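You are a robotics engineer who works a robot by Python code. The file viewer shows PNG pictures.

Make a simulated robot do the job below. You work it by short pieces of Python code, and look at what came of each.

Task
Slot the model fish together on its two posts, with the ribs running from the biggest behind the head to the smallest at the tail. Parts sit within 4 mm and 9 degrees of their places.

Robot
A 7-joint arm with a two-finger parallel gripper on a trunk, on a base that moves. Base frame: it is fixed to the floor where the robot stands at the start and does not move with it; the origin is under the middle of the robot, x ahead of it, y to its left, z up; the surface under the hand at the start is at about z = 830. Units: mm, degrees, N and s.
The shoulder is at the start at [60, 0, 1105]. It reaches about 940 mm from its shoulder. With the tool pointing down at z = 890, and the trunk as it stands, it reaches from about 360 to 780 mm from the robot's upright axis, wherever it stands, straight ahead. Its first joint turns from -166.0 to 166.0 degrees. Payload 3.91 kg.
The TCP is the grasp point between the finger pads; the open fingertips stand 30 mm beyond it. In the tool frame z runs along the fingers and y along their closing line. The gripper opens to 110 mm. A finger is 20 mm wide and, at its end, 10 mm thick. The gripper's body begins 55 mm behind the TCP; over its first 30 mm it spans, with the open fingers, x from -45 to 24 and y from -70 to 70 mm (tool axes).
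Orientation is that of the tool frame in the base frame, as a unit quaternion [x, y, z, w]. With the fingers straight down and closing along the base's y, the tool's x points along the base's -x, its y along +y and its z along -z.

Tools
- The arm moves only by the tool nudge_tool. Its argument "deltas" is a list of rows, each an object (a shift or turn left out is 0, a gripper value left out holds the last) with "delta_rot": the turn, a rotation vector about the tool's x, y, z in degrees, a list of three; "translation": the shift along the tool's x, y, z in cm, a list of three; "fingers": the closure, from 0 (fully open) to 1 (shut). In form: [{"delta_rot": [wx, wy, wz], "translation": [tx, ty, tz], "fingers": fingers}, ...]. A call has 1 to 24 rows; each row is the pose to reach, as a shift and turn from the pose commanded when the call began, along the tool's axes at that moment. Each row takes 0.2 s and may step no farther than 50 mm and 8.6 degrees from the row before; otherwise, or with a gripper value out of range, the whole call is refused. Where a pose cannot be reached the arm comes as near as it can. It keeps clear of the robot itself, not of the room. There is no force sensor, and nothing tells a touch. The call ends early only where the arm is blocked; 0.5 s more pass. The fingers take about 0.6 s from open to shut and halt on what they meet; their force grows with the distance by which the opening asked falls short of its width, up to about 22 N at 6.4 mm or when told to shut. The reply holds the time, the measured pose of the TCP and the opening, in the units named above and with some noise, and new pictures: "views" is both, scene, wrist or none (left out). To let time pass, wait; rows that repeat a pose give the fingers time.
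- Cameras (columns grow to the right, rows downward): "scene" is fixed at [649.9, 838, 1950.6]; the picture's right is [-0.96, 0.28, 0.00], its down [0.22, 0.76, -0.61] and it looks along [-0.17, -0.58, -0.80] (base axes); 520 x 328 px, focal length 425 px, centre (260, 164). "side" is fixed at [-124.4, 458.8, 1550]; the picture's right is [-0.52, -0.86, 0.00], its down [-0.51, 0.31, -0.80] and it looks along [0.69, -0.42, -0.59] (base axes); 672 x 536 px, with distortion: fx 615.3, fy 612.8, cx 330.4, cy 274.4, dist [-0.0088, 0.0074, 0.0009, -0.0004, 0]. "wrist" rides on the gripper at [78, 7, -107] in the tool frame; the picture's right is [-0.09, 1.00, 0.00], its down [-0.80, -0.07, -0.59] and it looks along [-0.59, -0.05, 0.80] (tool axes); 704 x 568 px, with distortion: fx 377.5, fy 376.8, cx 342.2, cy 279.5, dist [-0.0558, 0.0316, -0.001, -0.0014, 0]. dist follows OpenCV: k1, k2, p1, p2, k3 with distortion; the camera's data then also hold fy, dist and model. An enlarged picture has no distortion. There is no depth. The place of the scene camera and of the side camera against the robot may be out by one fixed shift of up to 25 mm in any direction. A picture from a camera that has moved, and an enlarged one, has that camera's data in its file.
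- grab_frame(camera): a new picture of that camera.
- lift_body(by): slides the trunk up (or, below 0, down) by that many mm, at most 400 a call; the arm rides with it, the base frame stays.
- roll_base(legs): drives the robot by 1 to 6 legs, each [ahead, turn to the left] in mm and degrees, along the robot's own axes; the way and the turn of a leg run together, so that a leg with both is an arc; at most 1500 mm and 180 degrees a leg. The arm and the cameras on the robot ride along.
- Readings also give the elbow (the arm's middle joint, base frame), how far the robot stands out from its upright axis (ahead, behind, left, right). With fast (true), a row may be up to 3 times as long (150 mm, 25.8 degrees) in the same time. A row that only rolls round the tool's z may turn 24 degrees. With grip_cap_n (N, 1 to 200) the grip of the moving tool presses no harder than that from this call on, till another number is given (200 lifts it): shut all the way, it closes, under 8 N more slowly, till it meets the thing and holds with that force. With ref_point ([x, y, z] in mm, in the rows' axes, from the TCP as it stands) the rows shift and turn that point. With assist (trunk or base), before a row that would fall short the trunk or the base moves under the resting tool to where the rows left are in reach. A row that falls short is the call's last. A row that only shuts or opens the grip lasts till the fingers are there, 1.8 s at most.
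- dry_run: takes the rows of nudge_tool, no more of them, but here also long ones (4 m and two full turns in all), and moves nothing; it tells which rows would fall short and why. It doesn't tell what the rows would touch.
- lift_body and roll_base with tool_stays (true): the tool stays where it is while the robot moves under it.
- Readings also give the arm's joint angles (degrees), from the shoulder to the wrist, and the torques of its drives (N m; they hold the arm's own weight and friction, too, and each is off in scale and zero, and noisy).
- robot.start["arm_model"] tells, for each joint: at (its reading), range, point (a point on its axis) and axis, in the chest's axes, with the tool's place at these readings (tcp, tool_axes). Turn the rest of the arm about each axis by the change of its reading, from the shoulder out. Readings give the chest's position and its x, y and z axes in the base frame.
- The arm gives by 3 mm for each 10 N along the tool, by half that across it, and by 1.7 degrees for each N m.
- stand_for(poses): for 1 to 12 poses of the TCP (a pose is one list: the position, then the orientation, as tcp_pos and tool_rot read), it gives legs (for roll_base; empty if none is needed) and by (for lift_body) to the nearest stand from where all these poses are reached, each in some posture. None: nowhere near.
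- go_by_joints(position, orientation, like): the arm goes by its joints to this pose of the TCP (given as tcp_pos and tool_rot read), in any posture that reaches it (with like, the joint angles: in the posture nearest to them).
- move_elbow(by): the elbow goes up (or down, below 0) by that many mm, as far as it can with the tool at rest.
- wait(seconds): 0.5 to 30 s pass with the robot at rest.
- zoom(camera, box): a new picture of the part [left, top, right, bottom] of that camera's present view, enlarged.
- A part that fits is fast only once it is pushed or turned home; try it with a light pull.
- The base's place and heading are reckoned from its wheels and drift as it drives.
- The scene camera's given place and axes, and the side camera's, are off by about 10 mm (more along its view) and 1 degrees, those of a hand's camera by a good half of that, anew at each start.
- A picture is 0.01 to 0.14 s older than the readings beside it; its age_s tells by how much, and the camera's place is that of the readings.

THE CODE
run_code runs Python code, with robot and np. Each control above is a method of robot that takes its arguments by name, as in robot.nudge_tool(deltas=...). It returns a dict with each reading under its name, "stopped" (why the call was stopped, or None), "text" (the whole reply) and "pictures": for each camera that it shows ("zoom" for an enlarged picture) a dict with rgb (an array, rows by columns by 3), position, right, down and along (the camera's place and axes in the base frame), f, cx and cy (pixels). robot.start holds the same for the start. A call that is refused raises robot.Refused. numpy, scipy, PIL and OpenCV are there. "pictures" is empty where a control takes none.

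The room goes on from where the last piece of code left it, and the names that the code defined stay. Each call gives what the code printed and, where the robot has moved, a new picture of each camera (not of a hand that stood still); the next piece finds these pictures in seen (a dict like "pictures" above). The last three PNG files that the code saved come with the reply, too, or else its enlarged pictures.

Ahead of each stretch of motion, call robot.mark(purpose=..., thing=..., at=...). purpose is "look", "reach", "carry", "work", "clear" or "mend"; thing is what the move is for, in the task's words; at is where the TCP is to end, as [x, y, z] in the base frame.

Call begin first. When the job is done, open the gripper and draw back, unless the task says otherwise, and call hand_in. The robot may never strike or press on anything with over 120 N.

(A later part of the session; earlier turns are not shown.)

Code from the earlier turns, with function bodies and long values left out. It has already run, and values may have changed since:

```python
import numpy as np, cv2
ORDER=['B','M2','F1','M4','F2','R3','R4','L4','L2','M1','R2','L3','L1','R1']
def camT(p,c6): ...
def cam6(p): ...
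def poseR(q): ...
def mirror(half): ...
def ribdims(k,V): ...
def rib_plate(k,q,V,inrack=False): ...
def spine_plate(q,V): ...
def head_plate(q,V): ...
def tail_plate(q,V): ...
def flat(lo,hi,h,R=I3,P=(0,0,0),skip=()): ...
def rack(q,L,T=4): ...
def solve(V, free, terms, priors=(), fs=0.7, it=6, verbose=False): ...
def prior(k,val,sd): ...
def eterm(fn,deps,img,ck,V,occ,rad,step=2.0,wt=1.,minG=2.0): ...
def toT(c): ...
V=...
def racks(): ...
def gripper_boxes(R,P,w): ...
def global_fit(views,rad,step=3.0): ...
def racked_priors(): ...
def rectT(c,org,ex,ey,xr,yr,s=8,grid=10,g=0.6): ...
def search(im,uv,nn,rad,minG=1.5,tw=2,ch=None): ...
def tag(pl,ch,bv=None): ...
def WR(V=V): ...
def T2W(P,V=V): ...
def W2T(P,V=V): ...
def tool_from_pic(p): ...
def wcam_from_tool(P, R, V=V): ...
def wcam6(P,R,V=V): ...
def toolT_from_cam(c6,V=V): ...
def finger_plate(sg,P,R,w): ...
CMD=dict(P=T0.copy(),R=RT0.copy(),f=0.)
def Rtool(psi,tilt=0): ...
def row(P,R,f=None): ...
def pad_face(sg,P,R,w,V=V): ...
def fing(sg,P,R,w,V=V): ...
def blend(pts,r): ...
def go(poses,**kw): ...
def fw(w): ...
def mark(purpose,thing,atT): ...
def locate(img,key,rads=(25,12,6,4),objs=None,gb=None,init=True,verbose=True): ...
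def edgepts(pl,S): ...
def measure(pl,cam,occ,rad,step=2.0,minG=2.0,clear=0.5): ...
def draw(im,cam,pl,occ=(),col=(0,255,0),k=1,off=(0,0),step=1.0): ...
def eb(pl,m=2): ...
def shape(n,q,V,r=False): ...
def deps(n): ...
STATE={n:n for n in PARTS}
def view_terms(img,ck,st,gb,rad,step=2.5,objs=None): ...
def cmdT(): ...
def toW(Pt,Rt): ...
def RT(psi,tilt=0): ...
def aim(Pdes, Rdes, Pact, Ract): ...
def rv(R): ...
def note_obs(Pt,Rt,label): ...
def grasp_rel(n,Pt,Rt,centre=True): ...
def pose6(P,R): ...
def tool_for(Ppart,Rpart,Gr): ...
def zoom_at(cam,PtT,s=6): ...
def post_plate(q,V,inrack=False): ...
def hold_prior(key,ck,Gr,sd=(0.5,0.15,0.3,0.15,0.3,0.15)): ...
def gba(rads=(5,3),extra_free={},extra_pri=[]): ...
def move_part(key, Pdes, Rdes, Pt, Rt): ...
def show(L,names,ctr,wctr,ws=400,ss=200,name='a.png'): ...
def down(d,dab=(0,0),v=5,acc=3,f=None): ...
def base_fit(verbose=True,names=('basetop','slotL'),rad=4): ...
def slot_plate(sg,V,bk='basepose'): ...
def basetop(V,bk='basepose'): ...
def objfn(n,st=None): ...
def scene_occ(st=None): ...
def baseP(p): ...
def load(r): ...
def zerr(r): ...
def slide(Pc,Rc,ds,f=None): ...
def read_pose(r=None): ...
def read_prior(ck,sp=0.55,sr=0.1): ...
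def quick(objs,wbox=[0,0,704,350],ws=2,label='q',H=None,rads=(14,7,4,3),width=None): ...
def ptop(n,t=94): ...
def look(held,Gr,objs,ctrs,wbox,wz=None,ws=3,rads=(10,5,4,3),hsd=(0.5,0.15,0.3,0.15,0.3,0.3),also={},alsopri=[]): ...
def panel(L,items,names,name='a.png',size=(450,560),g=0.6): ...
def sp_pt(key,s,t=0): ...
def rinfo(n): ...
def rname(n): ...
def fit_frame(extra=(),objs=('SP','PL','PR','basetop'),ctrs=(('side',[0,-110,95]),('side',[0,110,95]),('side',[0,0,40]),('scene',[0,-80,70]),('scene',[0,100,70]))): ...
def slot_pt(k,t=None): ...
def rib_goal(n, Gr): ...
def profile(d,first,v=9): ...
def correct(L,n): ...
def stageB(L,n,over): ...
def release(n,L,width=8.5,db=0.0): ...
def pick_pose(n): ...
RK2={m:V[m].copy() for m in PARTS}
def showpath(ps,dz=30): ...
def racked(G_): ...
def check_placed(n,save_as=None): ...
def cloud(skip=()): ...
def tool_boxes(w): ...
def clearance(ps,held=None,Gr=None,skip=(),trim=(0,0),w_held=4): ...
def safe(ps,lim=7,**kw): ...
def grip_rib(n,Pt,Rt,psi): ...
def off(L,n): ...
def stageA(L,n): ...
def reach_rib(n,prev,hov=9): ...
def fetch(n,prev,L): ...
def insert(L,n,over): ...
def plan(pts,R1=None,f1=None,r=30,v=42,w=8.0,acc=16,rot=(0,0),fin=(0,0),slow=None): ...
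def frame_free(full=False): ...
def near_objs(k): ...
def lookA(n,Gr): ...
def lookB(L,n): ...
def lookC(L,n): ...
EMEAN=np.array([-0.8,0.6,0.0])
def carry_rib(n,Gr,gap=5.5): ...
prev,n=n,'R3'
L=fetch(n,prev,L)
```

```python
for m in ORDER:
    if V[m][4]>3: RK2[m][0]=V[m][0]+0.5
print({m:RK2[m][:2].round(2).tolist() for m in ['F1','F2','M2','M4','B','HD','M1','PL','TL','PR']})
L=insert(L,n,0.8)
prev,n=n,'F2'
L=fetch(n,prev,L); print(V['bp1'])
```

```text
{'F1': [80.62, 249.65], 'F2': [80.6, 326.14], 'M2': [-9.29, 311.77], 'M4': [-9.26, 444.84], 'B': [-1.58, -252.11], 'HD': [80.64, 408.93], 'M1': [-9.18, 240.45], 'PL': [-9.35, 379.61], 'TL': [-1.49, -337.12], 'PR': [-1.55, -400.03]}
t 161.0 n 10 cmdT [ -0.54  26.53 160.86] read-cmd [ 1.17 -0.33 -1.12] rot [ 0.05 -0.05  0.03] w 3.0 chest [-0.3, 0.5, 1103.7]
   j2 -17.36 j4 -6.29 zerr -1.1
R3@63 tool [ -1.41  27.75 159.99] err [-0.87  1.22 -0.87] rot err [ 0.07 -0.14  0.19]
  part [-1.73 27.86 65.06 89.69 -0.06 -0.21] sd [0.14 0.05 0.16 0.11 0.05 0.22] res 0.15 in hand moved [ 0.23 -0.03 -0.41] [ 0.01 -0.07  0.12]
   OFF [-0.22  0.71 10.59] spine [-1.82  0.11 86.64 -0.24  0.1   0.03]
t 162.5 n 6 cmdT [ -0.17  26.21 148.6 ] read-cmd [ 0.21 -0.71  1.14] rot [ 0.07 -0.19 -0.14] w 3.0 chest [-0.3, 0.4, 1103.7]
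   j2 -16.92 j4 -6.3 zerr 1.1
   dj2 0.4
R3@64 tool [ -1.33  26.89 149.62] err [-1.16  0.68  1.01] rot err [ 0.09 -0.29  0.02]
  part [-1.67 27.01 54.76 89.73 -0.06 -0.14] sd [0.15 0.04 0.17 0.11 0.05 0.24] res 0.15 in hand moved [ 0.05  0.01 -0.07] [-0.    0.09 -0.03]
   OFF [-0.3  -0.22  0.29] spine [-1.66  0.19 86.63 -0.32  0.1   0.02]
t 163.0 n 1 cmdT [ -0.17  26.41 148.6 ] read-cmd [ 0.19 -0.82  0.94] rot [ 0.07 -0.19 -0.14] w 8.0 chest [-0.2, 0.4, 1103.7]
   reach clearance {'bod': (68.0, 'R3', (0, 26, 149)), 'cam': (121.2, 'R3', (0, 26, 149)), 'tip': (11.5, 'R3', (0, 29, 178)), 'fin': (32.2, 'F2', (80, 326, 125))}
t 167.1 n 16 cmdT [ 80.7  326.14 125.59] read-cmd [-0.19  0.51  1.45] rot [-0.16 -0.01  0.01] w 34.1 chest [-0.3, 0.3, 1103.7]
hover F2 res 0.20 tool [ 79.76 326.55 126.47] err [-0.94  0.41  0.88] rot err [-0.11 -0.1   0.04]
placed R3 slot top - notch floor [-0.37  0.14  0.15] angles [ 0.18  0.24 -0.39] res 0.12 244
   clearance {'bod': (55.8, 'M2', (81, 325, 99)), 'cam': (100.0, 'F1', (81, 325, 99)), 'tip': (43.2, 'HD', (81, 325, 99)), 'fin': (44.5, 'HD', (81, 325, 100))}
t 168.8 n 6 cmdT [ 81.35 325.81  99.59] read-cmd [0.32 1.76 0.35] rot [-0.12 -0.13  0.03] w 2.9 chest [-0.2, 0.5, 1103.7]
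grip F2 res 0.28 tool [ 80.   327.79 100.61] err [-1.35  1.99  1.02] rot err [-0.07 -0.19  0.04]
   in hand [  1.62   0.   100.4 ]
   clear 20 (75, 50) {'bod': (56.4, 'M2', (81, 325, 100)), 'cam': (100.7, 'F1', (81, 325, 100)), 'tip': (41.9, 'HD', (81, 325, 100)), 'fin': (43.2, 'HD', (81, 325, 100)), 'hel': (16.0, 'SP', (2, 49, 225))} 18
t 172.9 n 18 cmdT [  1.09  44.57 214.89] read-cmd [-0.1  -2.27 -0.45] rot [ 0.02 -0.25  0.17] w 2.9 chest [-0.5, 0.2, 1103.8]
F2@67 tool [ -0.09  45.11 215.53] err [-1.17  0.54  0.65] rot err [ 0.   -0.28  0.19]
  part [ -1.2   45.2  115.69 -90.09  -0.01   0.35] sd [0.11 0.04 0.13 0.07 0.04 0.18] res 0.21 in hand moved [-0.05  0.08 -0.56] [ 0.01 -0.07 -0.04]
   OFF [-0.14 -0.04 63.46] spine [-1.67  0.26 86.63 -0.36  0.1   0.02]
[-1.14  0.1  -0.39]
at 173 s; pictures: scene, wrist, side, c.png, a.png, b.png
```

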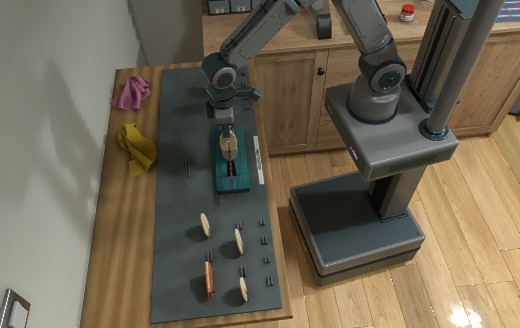

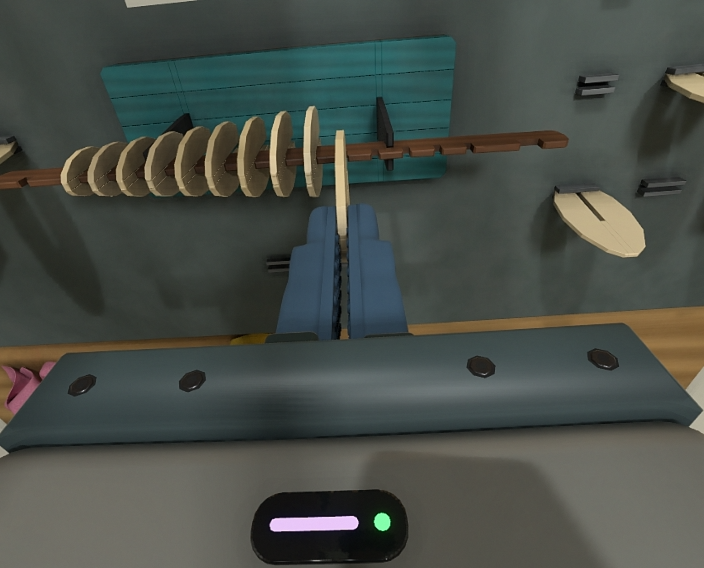

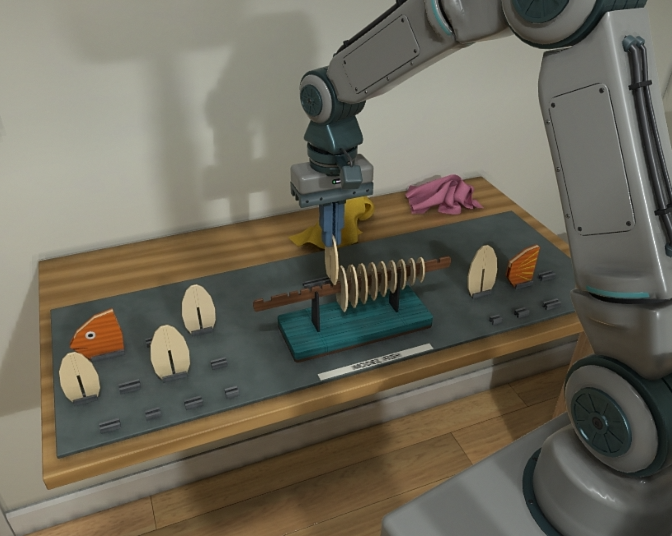

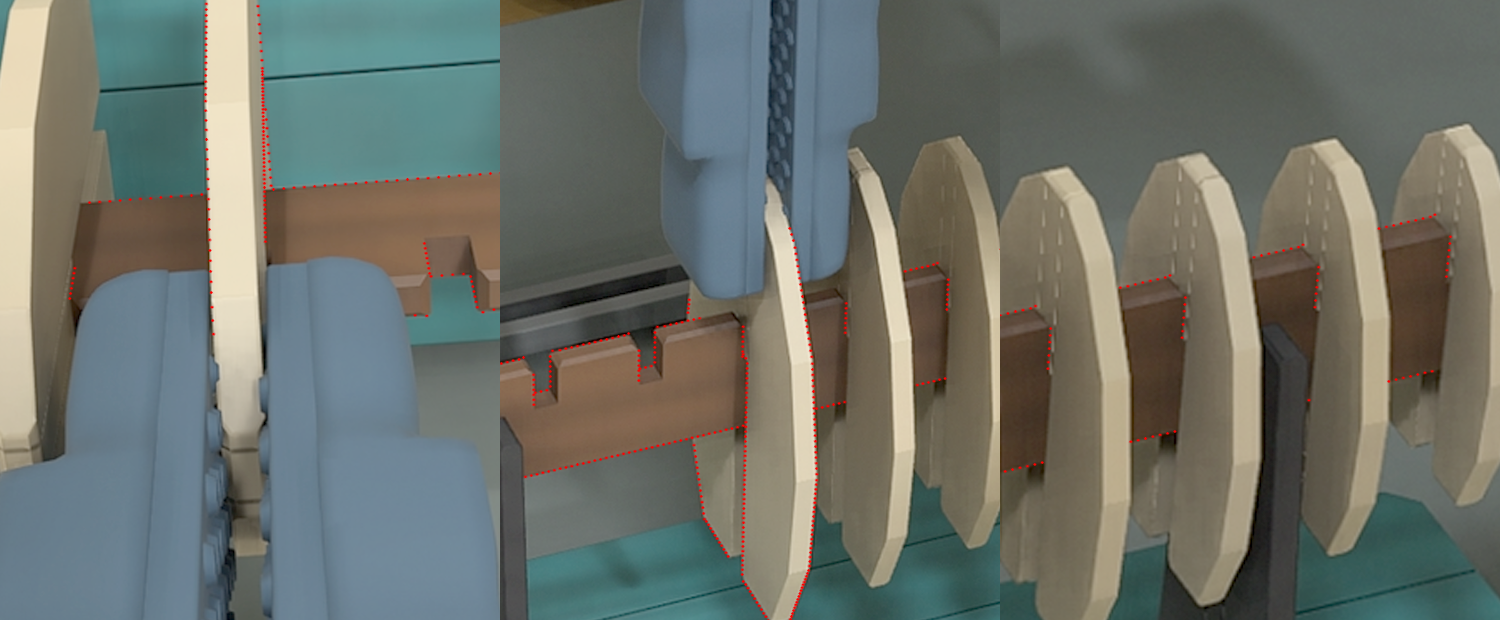

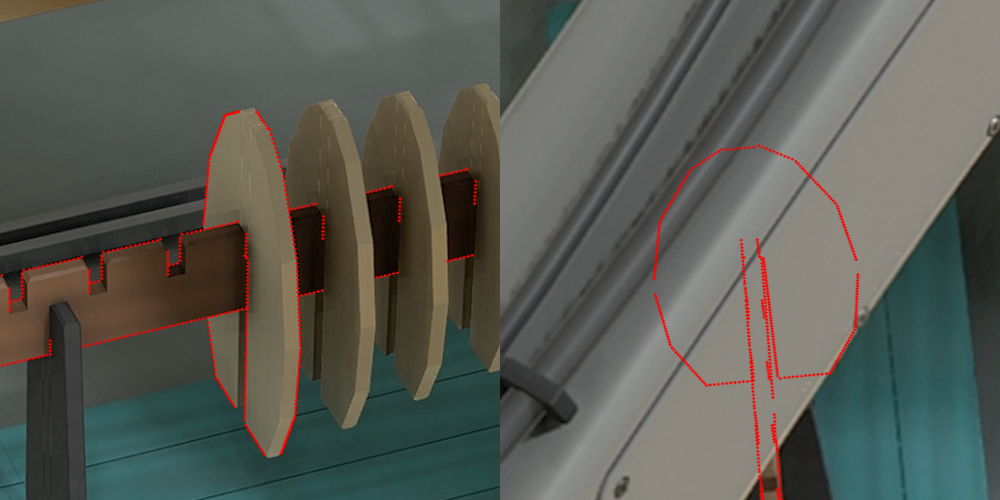

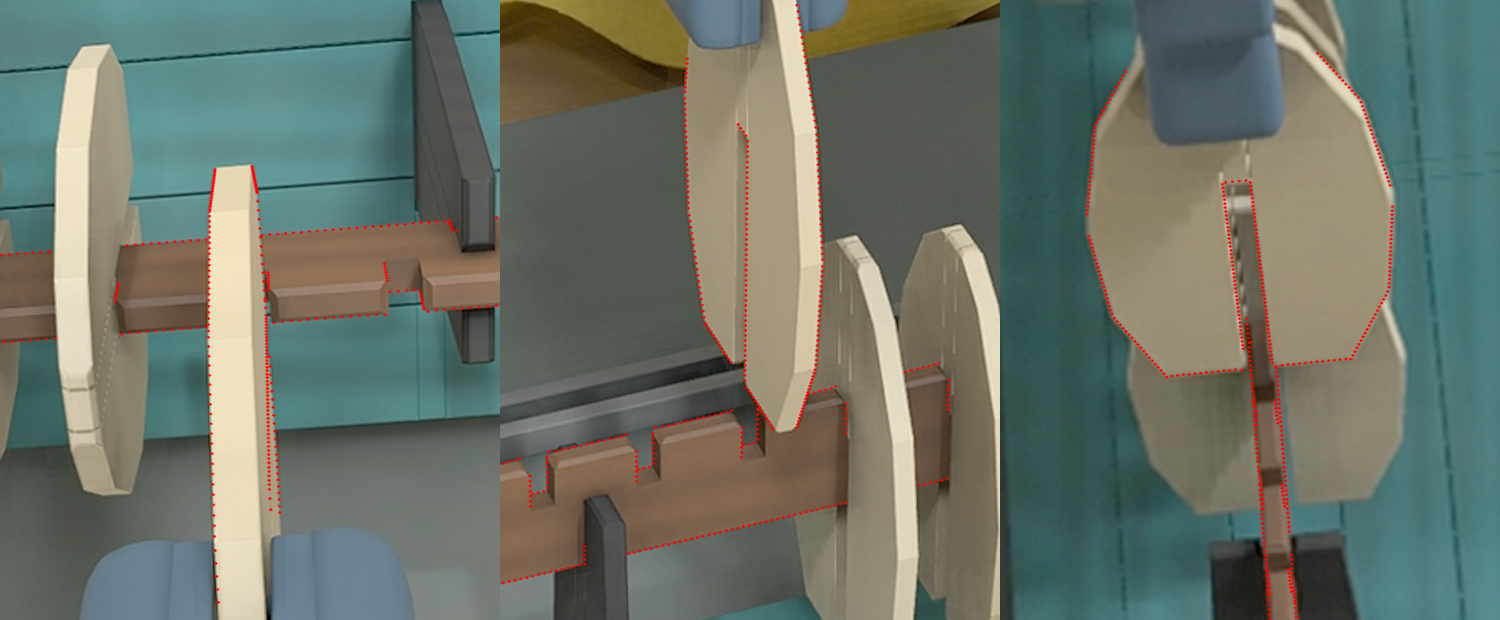

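```python
tg=pick_pose('M4')
for dz in (0,60,110,135,150): print(dz,robot.dry_run(deltas=[row(T2W(tg+[0,0,dz]),Rtool(90))])['text'][:110])
_go=go
def go(poses,**kw):
    if len(poses)>10 and np.linalg.norm(poses[-1][0]-CMD['P'])>90:
        t=robot.dry_run(deltas=[row(*p) for p in poses[:24]])['text']; assert t.startswith('every row'),t
    return _go(poses,**kw)
L=insert(L,n,0.8)
```

```text
0 every row is in reach
60 every row is in reach
110 every row is in reach
135 every row is in reach
150 every row is in reach
t 175.2 n 10 cmdT [  1.35  44.56 163.11] read-cmd [ 1.23  0.25 -0.07] rot [ 0.08  0.02 -0.12] w 2.9 chest [-0.5, 0.2, 1103.8]
   j2 -17.63 j4 -6.36 zerr -0.1
F2@68 tool [  0.68  45.38 162.45] err [-0.67  0.82 -0.66] rot err [ 0.02 -0.01 -0.05]
  part [ -1.13  45.47  62.75 -90.61   0.03  -0.09] sd [0.15 0.05 0.17 0.09 0.05 0.22] res 0.18 in hand moved [-0.12 -0.05 -0.13] [-0.01 -0.03  0.11]
   OFF [ 0.39  0.2  10.52] spine [-1.72  0.26 86.63 -0.32  0.1   0.02]
t 176.6 n 6 cmdT [  0.97  44.52 151.13] read-cmd [1.04 0.7  0.11] rot [0.1  0.12 0.19] w 2.9 chest [-0.8, 0.1, 1103.8]
   j2 -16.08 j4 -6.08 zerr 0.1
   dj2 1.6
F2@69 tool [  0.3   45.22 152.23] err [-0.67  0.7   1.09] rot err [0.03 0.06 0.21]
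  part [ -1.65  45.29  52.35 -90.14   0.03  -0.09] sd [0.19 0.05 0.19 0.1  0.05 0.27] res 0.17 in hand moved [ 0.17 -0.    0.18] [-0.01  0.02  0.06]
   OFF [-0.19 -0.08  0.15] spine [-1.61  0.35 86.59 -0.26  0.1   0.04]
at 177 s; pictures: scene, wrist, side, c.png
```

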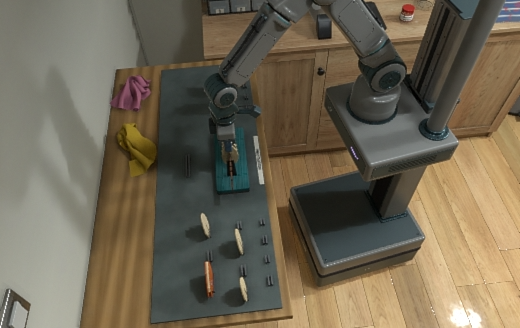

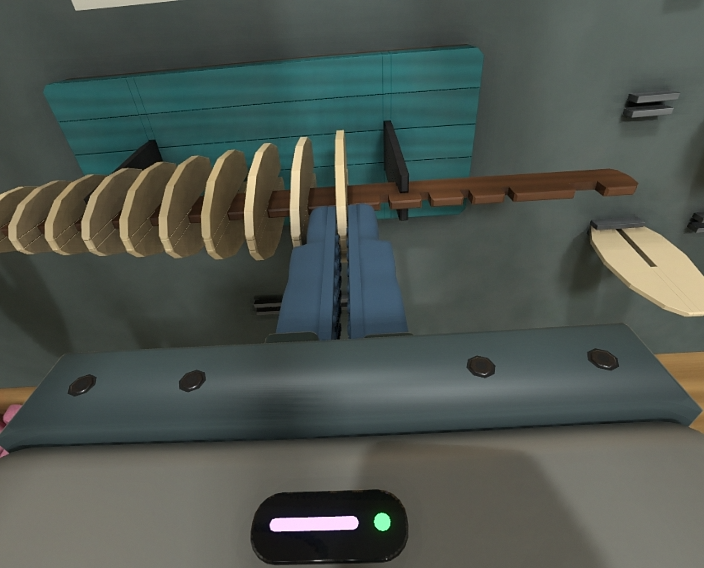

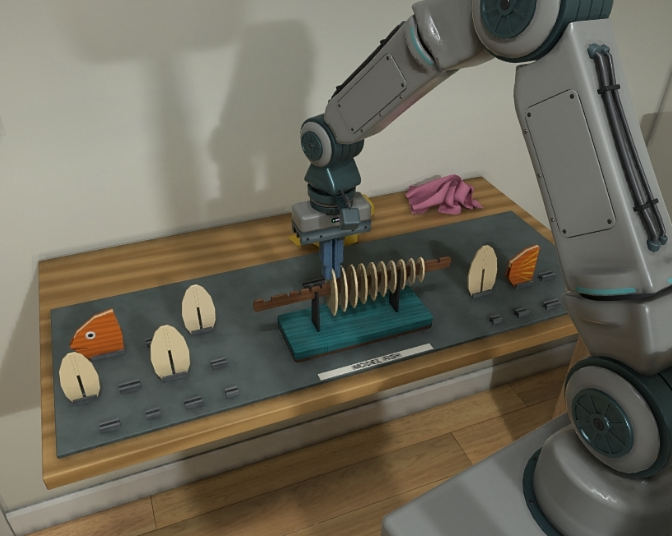

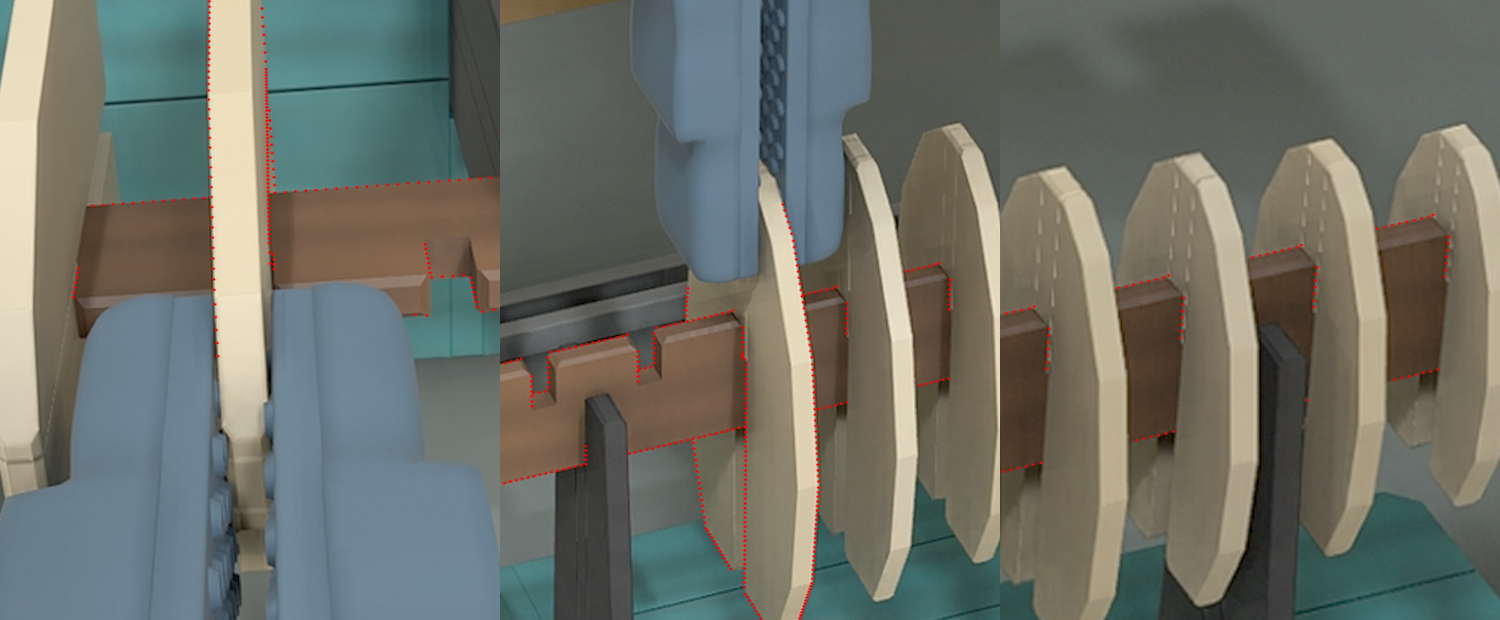

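```python
prev,n=n,'M4'
L=fetch(n,prev,L); print(V['bp1'])
```

```text
t 177.3 n 1 cmdT [  0.97  44.72 151.13] read-cmd [ 0.6  -1.1  -0.39] rot [-0.02  0.22  0.19] w 7.8 chest [-0.6, 0.2, 1103.7]
   reach clearance {'bod': (68.4, 'F2', (0, 44, 152)), 'cam': (121.0, 'F2', (0, 44, 152)), 'tip': (11.4, 'M4', (-9, 444, 130)), 'fin': (32.1, 'M4', (-9, 444, 130))}
t 181.0 n 16 cmdT [ -9.16 444.84 130.08] read-cmd [0.55 0.23 0.96] rot [-0.1   0.24  0.33] w 33.9 chest [-0.6, 0.2, 1103.8]
hover M4 res 0.18 tool [-10.29 445.45 130.67] err [-1.14  0.6   0.58] rot err [-0.08  0.22  0.29]
placed F2 slot top - notch floor [-0.24 -0.1  -0.03] angles [ 0.22 -0.23  0.31] res 0.12 357
   clearance {'bod': (78.4, 'HD', (-8, 444, 104)), 'cam': (100.9, 'M2', (-8, 444, 104)), 'tip': (56.5, 'HD', (-8, 444, 104)), 'fin': (57.3, 'HD', (-8, 444, 104))}
t 182.7 n 6 cmdT [ -8.35 444.36 104.08] read-cmd [ 1.34 -0.33 -1.04] rot [-0.12  0.17 -0.18] w 2.9 chest [-0.5, 0.3, 1103.8]
grip M4 res 0.18 tool [ -9.19 444.54 103.78] err [-0.85  0.18 -0.31] rot err [-0.08  0.21 -0.18]
   in hand [ -0.39   0.   103.57]
   clear 20 (75, 50) {'bod': (79.0, 'HD', (-8, 444, 104)), 'cam': (101.6, 'M2', (-8, 444, 104)), 'tip': (60.9, 'F2', (0, 68, 229)), 'fin': (71.3, 'HD', (-8, 444, 104)), 'hel': (16.5, 'SP', (0, 68, 229))} 18
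t 186.7 n 18 cmdT [ -0.78  62.73 218.04] read-cmd [ 0.86  0.02 -0.9 ] rot [ 0.1   0.07 -0.24] w 2.9 chest [0.0, -0.2, 1104.0]
M4@72 tool [ -1.45  63.83 217.49] err [-0.67  1.09 -0.55] rot err [-0.07  0.03 -0.13]
  part [ -1.34  63.83 114.32 -90.3   -0.04   0.15] sd [0.12 0.04 0.14 0.07 0.04 0.17] res 0.21 in hand moved [ 0.12  0.13 -0.4 ] [-0.02 -0.18 -0.08]
   OFF [-0.18  0.61 64.36] spine [-1.68  0.27 86.59 -0.33  0.1   0.04]
[-1.12  0.11 -0.38]
at 187 s; pictures: scene, wrist, side, a.png, b.png
```

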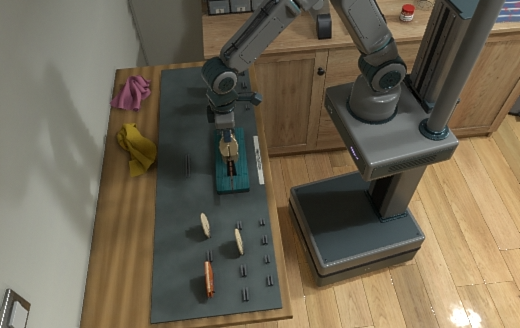

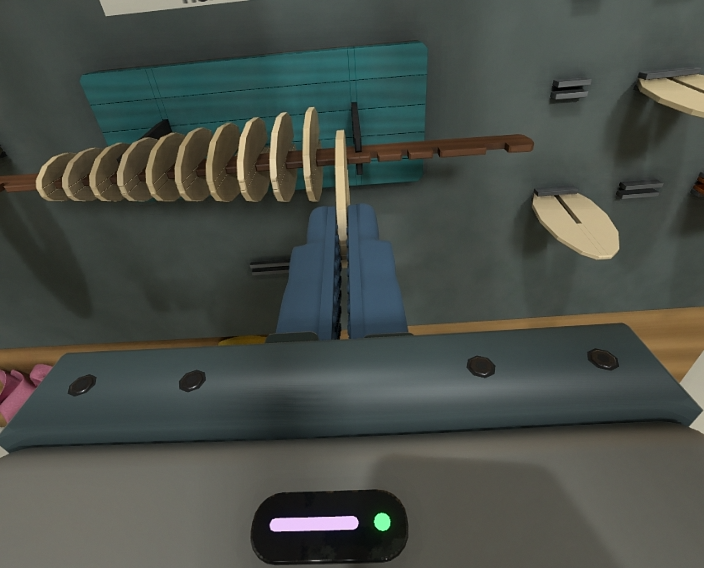

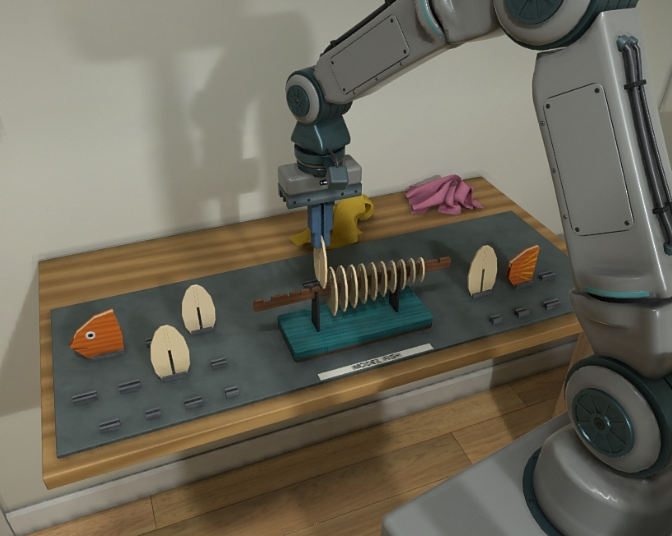

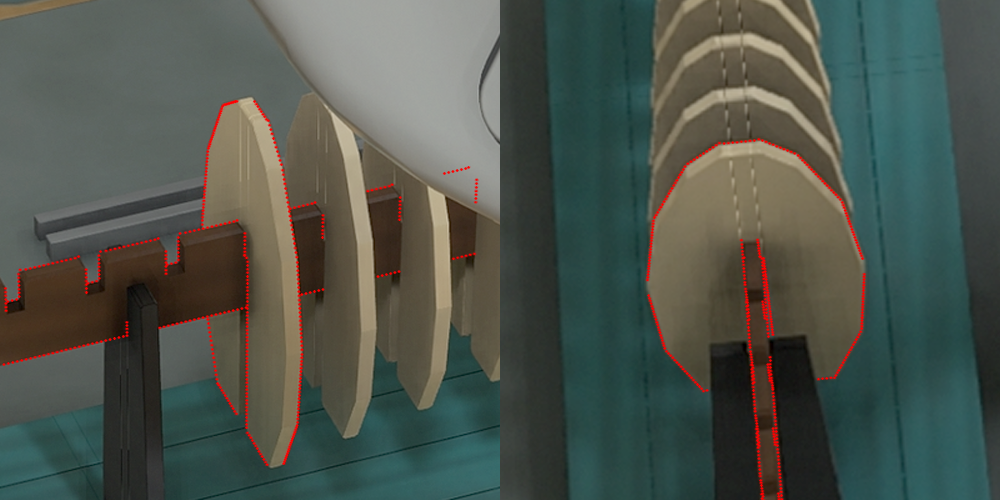

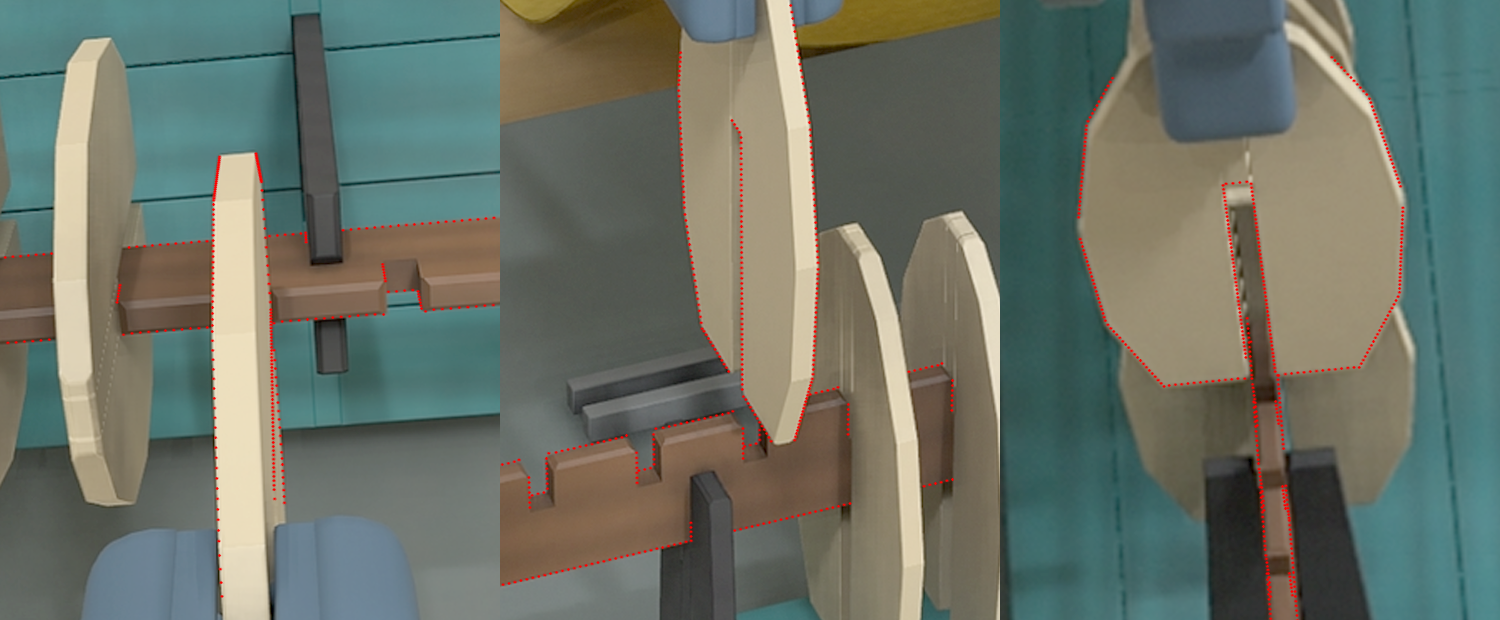

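```python
L=insert(L,n,0.8)
prev,n=n,'F1'
L=fetch(n,prev,L); print(V['bp1'])
```

```text
t 189.0 n 11 cmdT [ -0.38  62.34 164.18] read-cmd [-0.1   0.11 -0.84] rot [-0.02 -0.11 -0.14] w 2.9 chest [-1.1, -0.4, 1104.5]
   j2 -17.81 j4 -6.59 zerr -0.8
M4@73 tool [ -1.02  63.4  163.77] err [-0.64  1.06 -0.41] rot err [-0.06 -0.21  0.06]
  part [ -0.97  63.35  60.69 -90.39  -0.04   0.02] sd [0.17 0.05 0.21 0.09 0.05 0.24] res 0.18 in hand moved [ 0.19 -0.09 -0.08] [0.01 0.2  0.18]
   OFF [ 0.09  0.15 10.72] spine [-1.56  0.25 86.59 -0.42  0.1   0.04]
t 190.5 n 6 cmdT [ -0.35  62.4  152.25] read-cmd [ 0.96 -0.37  1.49] rot [ 0.09 -0.   -0.15] w 2.9 chest [-1.5, -0.6, 1104.6]
   j2 -16.62 j4 -5.44 zerr 1.5
   dj2 1.2
M4@74 tool [ -1.    62.76 153.67] err [-0.65  0.36  1.42] rot err [-0.05 -0.11  0.05]
  part [ -0.87  62.74  50.2  -90.47   0.    -0.17] sd [0.21 0.05 0.26 0.11 0.05 0.29] res 0.16 in hand moved [-0.09 -0.01  0.39] [-0.02  0.18  0.07]
   OFF [0.27 0.18 0.27] spine [-1.5  -0.45 86.6  -0.45  0.1  -0.01]
t 191.1 n 1 cmdT [ -0.35  62.6  152.25] read-cmd [-0.5  -0.92 -0.71] rot [-0.03 -0.01 -0.15] w 8.0 chest [-1.2, -0.5, 1104.5]
   reach clearance {'bod': (67.2, 'M4', (0, 62, 153)), 'cam': (120.6, 'M4', (0, 62, 153)), 'tip': (10.7, 'M4', (0, 62, 181)), 'fin': (32.0, 'F1', (80, 249, 134))}
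t 195.2 n 15 cmdT [ 80.72 249.65 134.58] read-cmd [ 0.88 -0.15 -0.94] rot [0.   0.   0.01] w 33.8 chest [-1.1, -0.5, 1104.5]
hover F1 res 0.18 tool [ 79.72 249.85 134.3 ] err [-1.01  0.2  -0.28] rot err [ 0.01 -0.05  0.05]
placed M4 slot top - notch floor [0.08 0.71 0.16] angles [-0.14 -0.15  0.1 ] res 0.13 305
   clearance {'bod': (65.9, 'M2', (81, 249, 108)), 'cam': (105.5, 'M4', (81, 249, 108)), 'tip': (61.3, 'M2', (81, 249, 108)), 'fin': (60.7, 'M2', (81, 249, 108))}
t 196.8 n 6 cmdT [ 81.43 249.49 108.58] read-cmd [-0.85 -0.57 -0.14] rot [-0.07 -0.11  0.04] w 3.0 chest [0.6, -0.1, 1104.6]
grip F1 res 0.17 tool [ 80.39 249.75 108.68] err [-1.04  0.26  0.1 ] rot err [-0.08 -0.17  0.  ]
   in hand [ -0.05   0.   108.47]
   clear 20 (75, 50) {'bod': (66.5, 'M2', (81, 249, 109)), 'cam': (105.9, 'M4', (81, 249, 109)), 'tip': (62.2, 'M4', (2, 84, 233)), 'fin': (73.3, 'M2', (81, 249, 109)), 'hel': (15.6, 'SP', (2, 84, 233))} 18
t 200.8 n 18 cmdT [  0.05  79.95 222.9 ] read-cmd [ 1.97 -0.22  0.34] rot [-0.04  0.39  0.06] w 2.8 chest [0.6, -0.1, 1104.6]
F1@77 tool [  0.6   80.59 222.46] err [ 0.56  0.64 -0.44] rot err [-0.25  0.35  0.1 ]
  part [ -0.13  80.23 115.5  -90.33  -0.23  -0.05] sd [0.08 0.03 0.1  0.04 0.03 0.12] res 0.24 in hand moved [ 0.01  0.11 -1.51] [-0.02 -0.3  -0.01]
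   OFF [ 0.66 -0.79 67.82] spine [-1.47  0.24 86.6  -0.49  0.1  -0.01]
[-1.3   0.14 -0.41]
at 201 s; pictures: scene, wrist, side, c.png, a.png, b.png
```

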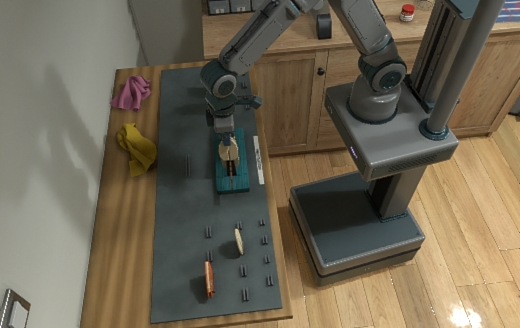

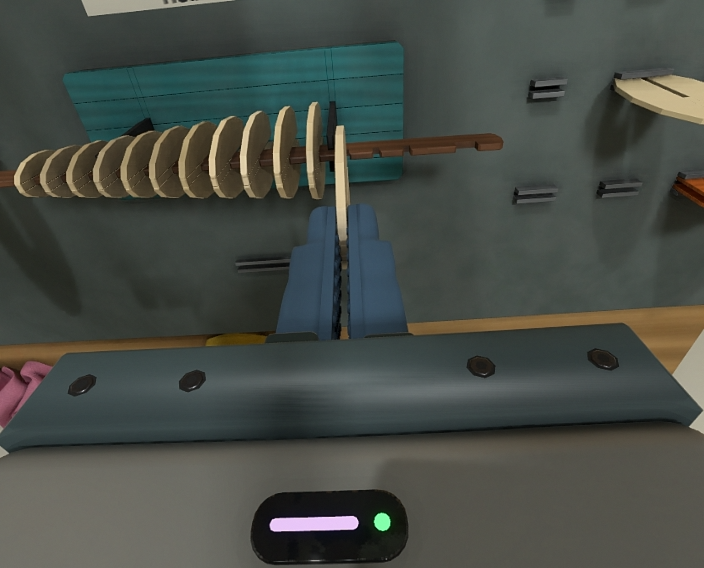

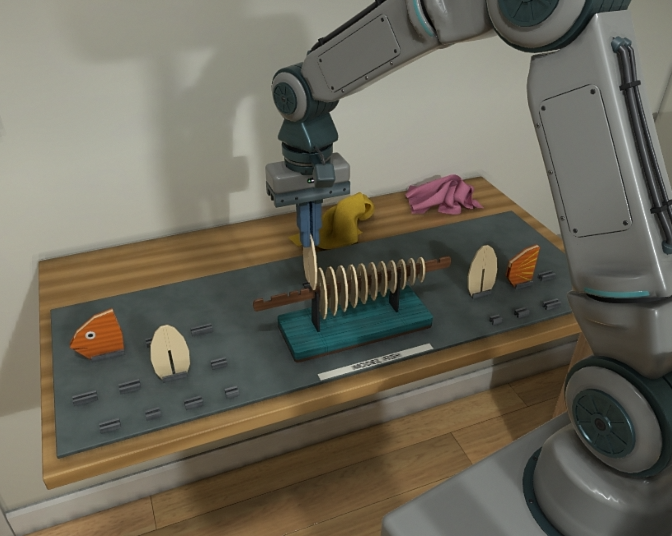

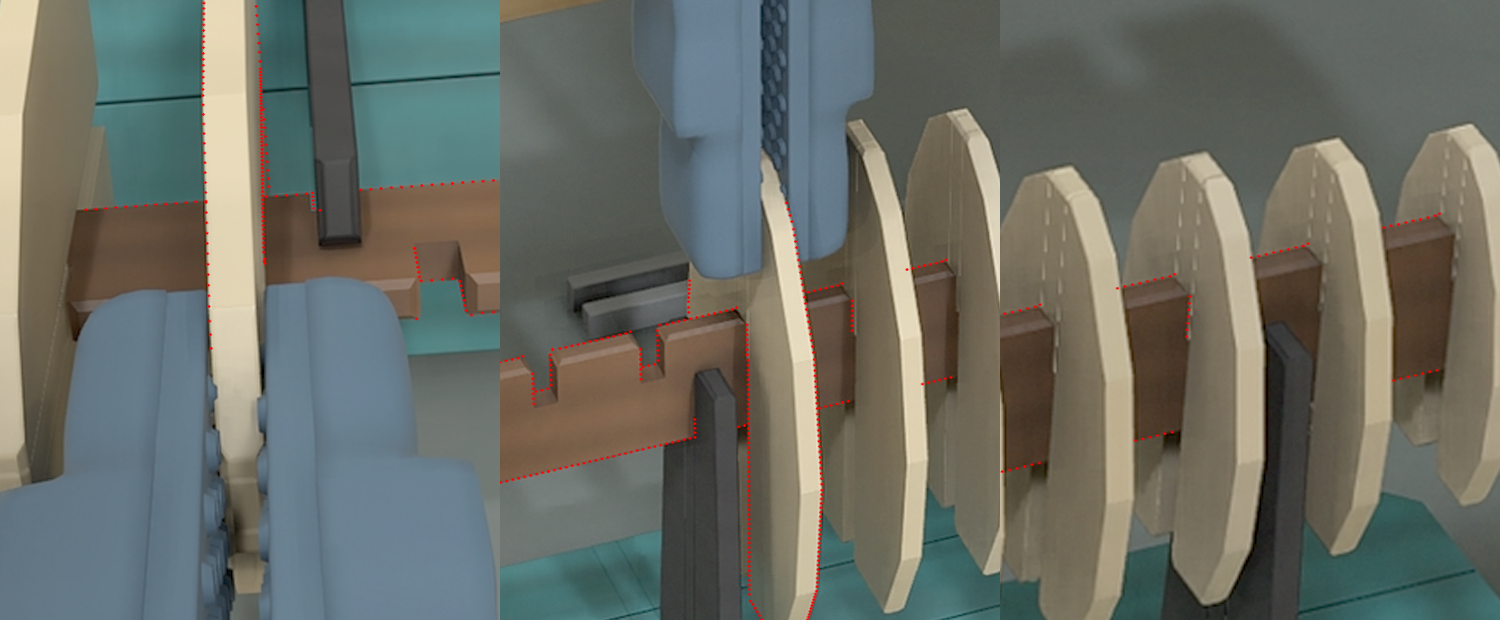

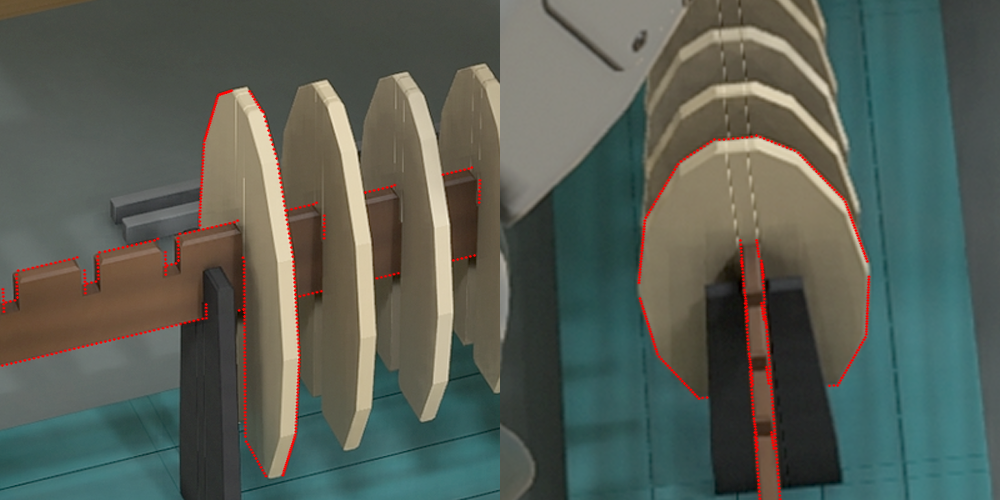

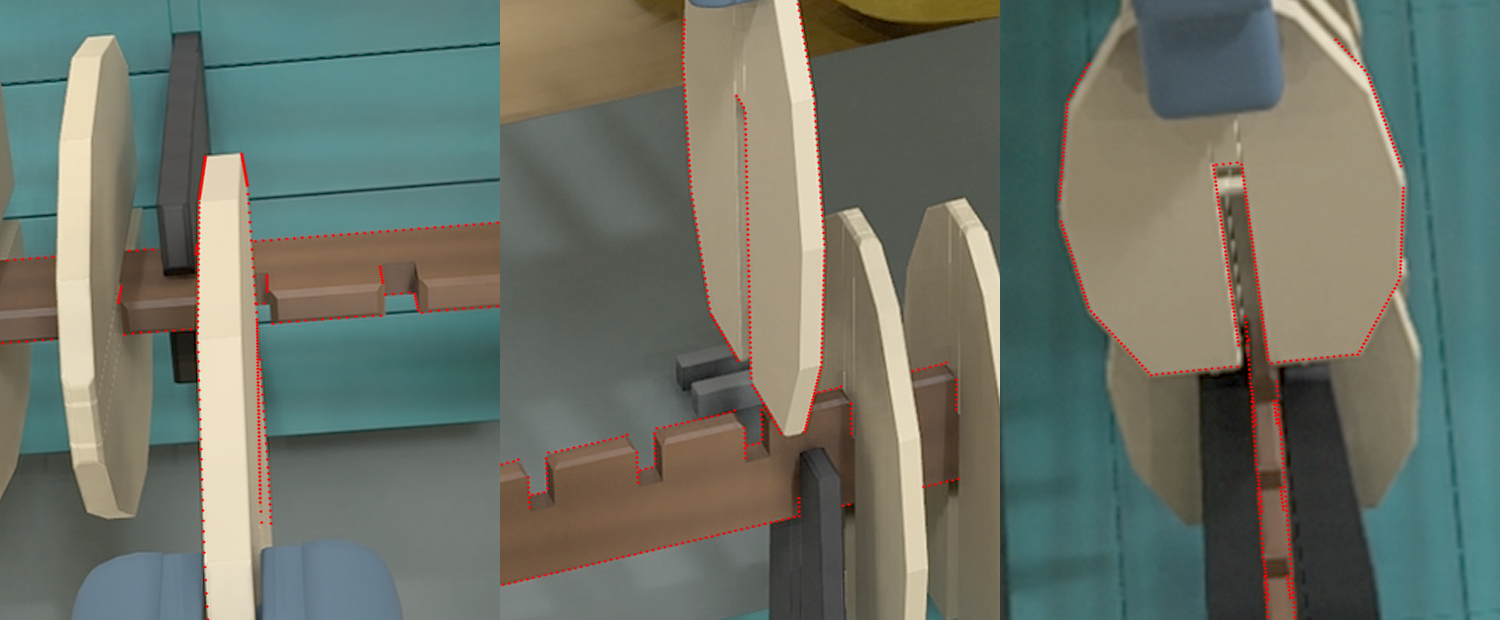

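```python
def near_objs(k): return ['SP','PR','PL','basetop','label']+[m for m in('B','M2','HD','TL') if STATE[m]==m]
L=insert(L,n,-0.3)
prev,n=n,'M2'
L=fetch(n,prev,L); print(V['bp1'])
```

```text
t 203.4 n 11 cmdT [  0.1   80.54 165.69] read-cmd [ 0.27 -0.7  -0.75] rot [0.22 0.16 0.16] w 2.8 chest [0.6, -0.3, 1104.3]
   j2 -18.19 j4 -6.3 zerr -0.8
F1@78 tool [ -0.83  81.12 165.34] err [-0.92  0.57 -0.35] rot err [0.15 0.04 0.26]
  part [ -1.23  81.68  58.07 -90.27   0.27  -0.08] sd [0.13 0.04 0.15 0.08 0.05 0.19] res 0.18 in hand moved [-0.03  0.    0.3 ] [-0.01  0.19 -0.01]
   OFF [-0.18  0.28 10.39] spine [-1.62  0.15 86.6  -0.44  0.1  -0.01]
t 204.7 n 5 cmdT [  0.15  80.51 155.25] read-cmd [ 1.72  0.   -1.11] rot [0.41 0.21 0.18] w 2.8 chest [0.4, -0.2, 1104.3]
   j2 -18.12 j4 -6.14 zerr -1.1
   dj2 0.1
F1@79 tool [ -0.07  81.28 154.93] err [-0.22  0.77 -0.32] rot err [0.37 0.12 0.32]
  part [ -0.59  81.87  47.71 -90.26   0.3   -0.12] sd [0.14 0.04 0.17 0.08 0.04 0.22] res 0.14 in hand moved [ 0.07 -0.03 -0.05] [0.01 0.02 0.03]
   OFF [0.28 0.34 0.06] spine [-1.42  0.26 86.53 -0.45  0.1   0.02]
t 205.8 n 1 cmdT [  0.15  80.71 155.25] read-cmd [ 1.67  0.1  -1.21] rot [-0.15  0.05  0.3 ] w 8.0 chest [0.5, -0.3, 1104.3]
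   reach clearance {'bod': (68.0, 'F1', (0, 80, 156)), 'cam': (121.1, 'F1', (0, 80, 156)), 'tip': (10.9, 'M2', (-9, 311, 139)), 'fin': (32.0, 'M2', (-9, 311, 139))}
t 210.0 n 15 cmdT [ -9.19 311.77 139.07] read-cmd [ 0.95 -1.2  -0.23] rot [-0.24 -0.1   0.01] w 34.1 chest [0.5, -0.1, 1104.7]
hover M2 res 0.12 tool [ -9.15 311.6  139.22] err [ 0.04 -0.17  0.15] rot err [-0.22 -0.09  0.12]
placed F1 slot top - notch floor [ 0.52 -0.22 -0.08] angles [-0.03 -0.13  0.06] res 0.08 238
   clearance {'bod': (83.9, 'HD', (-9, 311, 113)), 'cam': (103.0, 'SP', (-9, 311, 113)), 'tip': (80.6, 'HD', (-9, 311, 113)), 'fin': (79.2, 'HD', (-9, 311, 113))}
t 211.8 n 6 cmdT [ -9.32 311.9  113.07] read-cmd [ 0.23 -0.57 -0.63] rot [ 0.15 -0.1   0.06] w 2.9 chest [0.6, -0.1, 1104.7]
grip M2 res 0.09 tool [-10.29 311.99 113.09] err [-0.97  0.09  0.02] rot err [ 0.16 -0.1   0.06]
   in hand [  0.73   0.   112.89]
   clear 20 (75, 50) {'bod': (84.5, 'HD', (-9, 311, 113)), 'cam': (103.6, 'SP', (-9, 311, 113)), 'tip': (64.9, 'F1', (0, 103, 237)), 'fin': (86.5, 'F1', (0, 103, 237)), 'hel': (15.7, 'SP', (0, 103, 237))} 18
t 215.9 n 18 cmdT [  0.43  98.65 227.3 ] read-cmd [0.94 0.04 1.04] rot [-0.07 -0.33  0.3 ] w 2.9 chest [-0.4, 1.5, 1104.0]
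M2@82 tool [  0.05  99.31 228.  ] err [-0.38  0.66  0.71] rot err [ 0.02 -0.25  0.31]
  part [  0.4   99.39 115.4  -90.18   0.01   0.34] sd [0.08 0.02 0.09 0.04 0.03 0.11] res 0.19 in hand moved [-0.09  0.04 -0.28] [ 0.02 -0.09  0.04]
   OFF [ 0.69  0.23 69.98] spine [-1.44  0.16 86.53 -0.46  0.1   0.02]
[-1.18  0.09 -0.4 ]
at 216 s; pictures: scene, wrist, side, c.png, a.png, b.png
```

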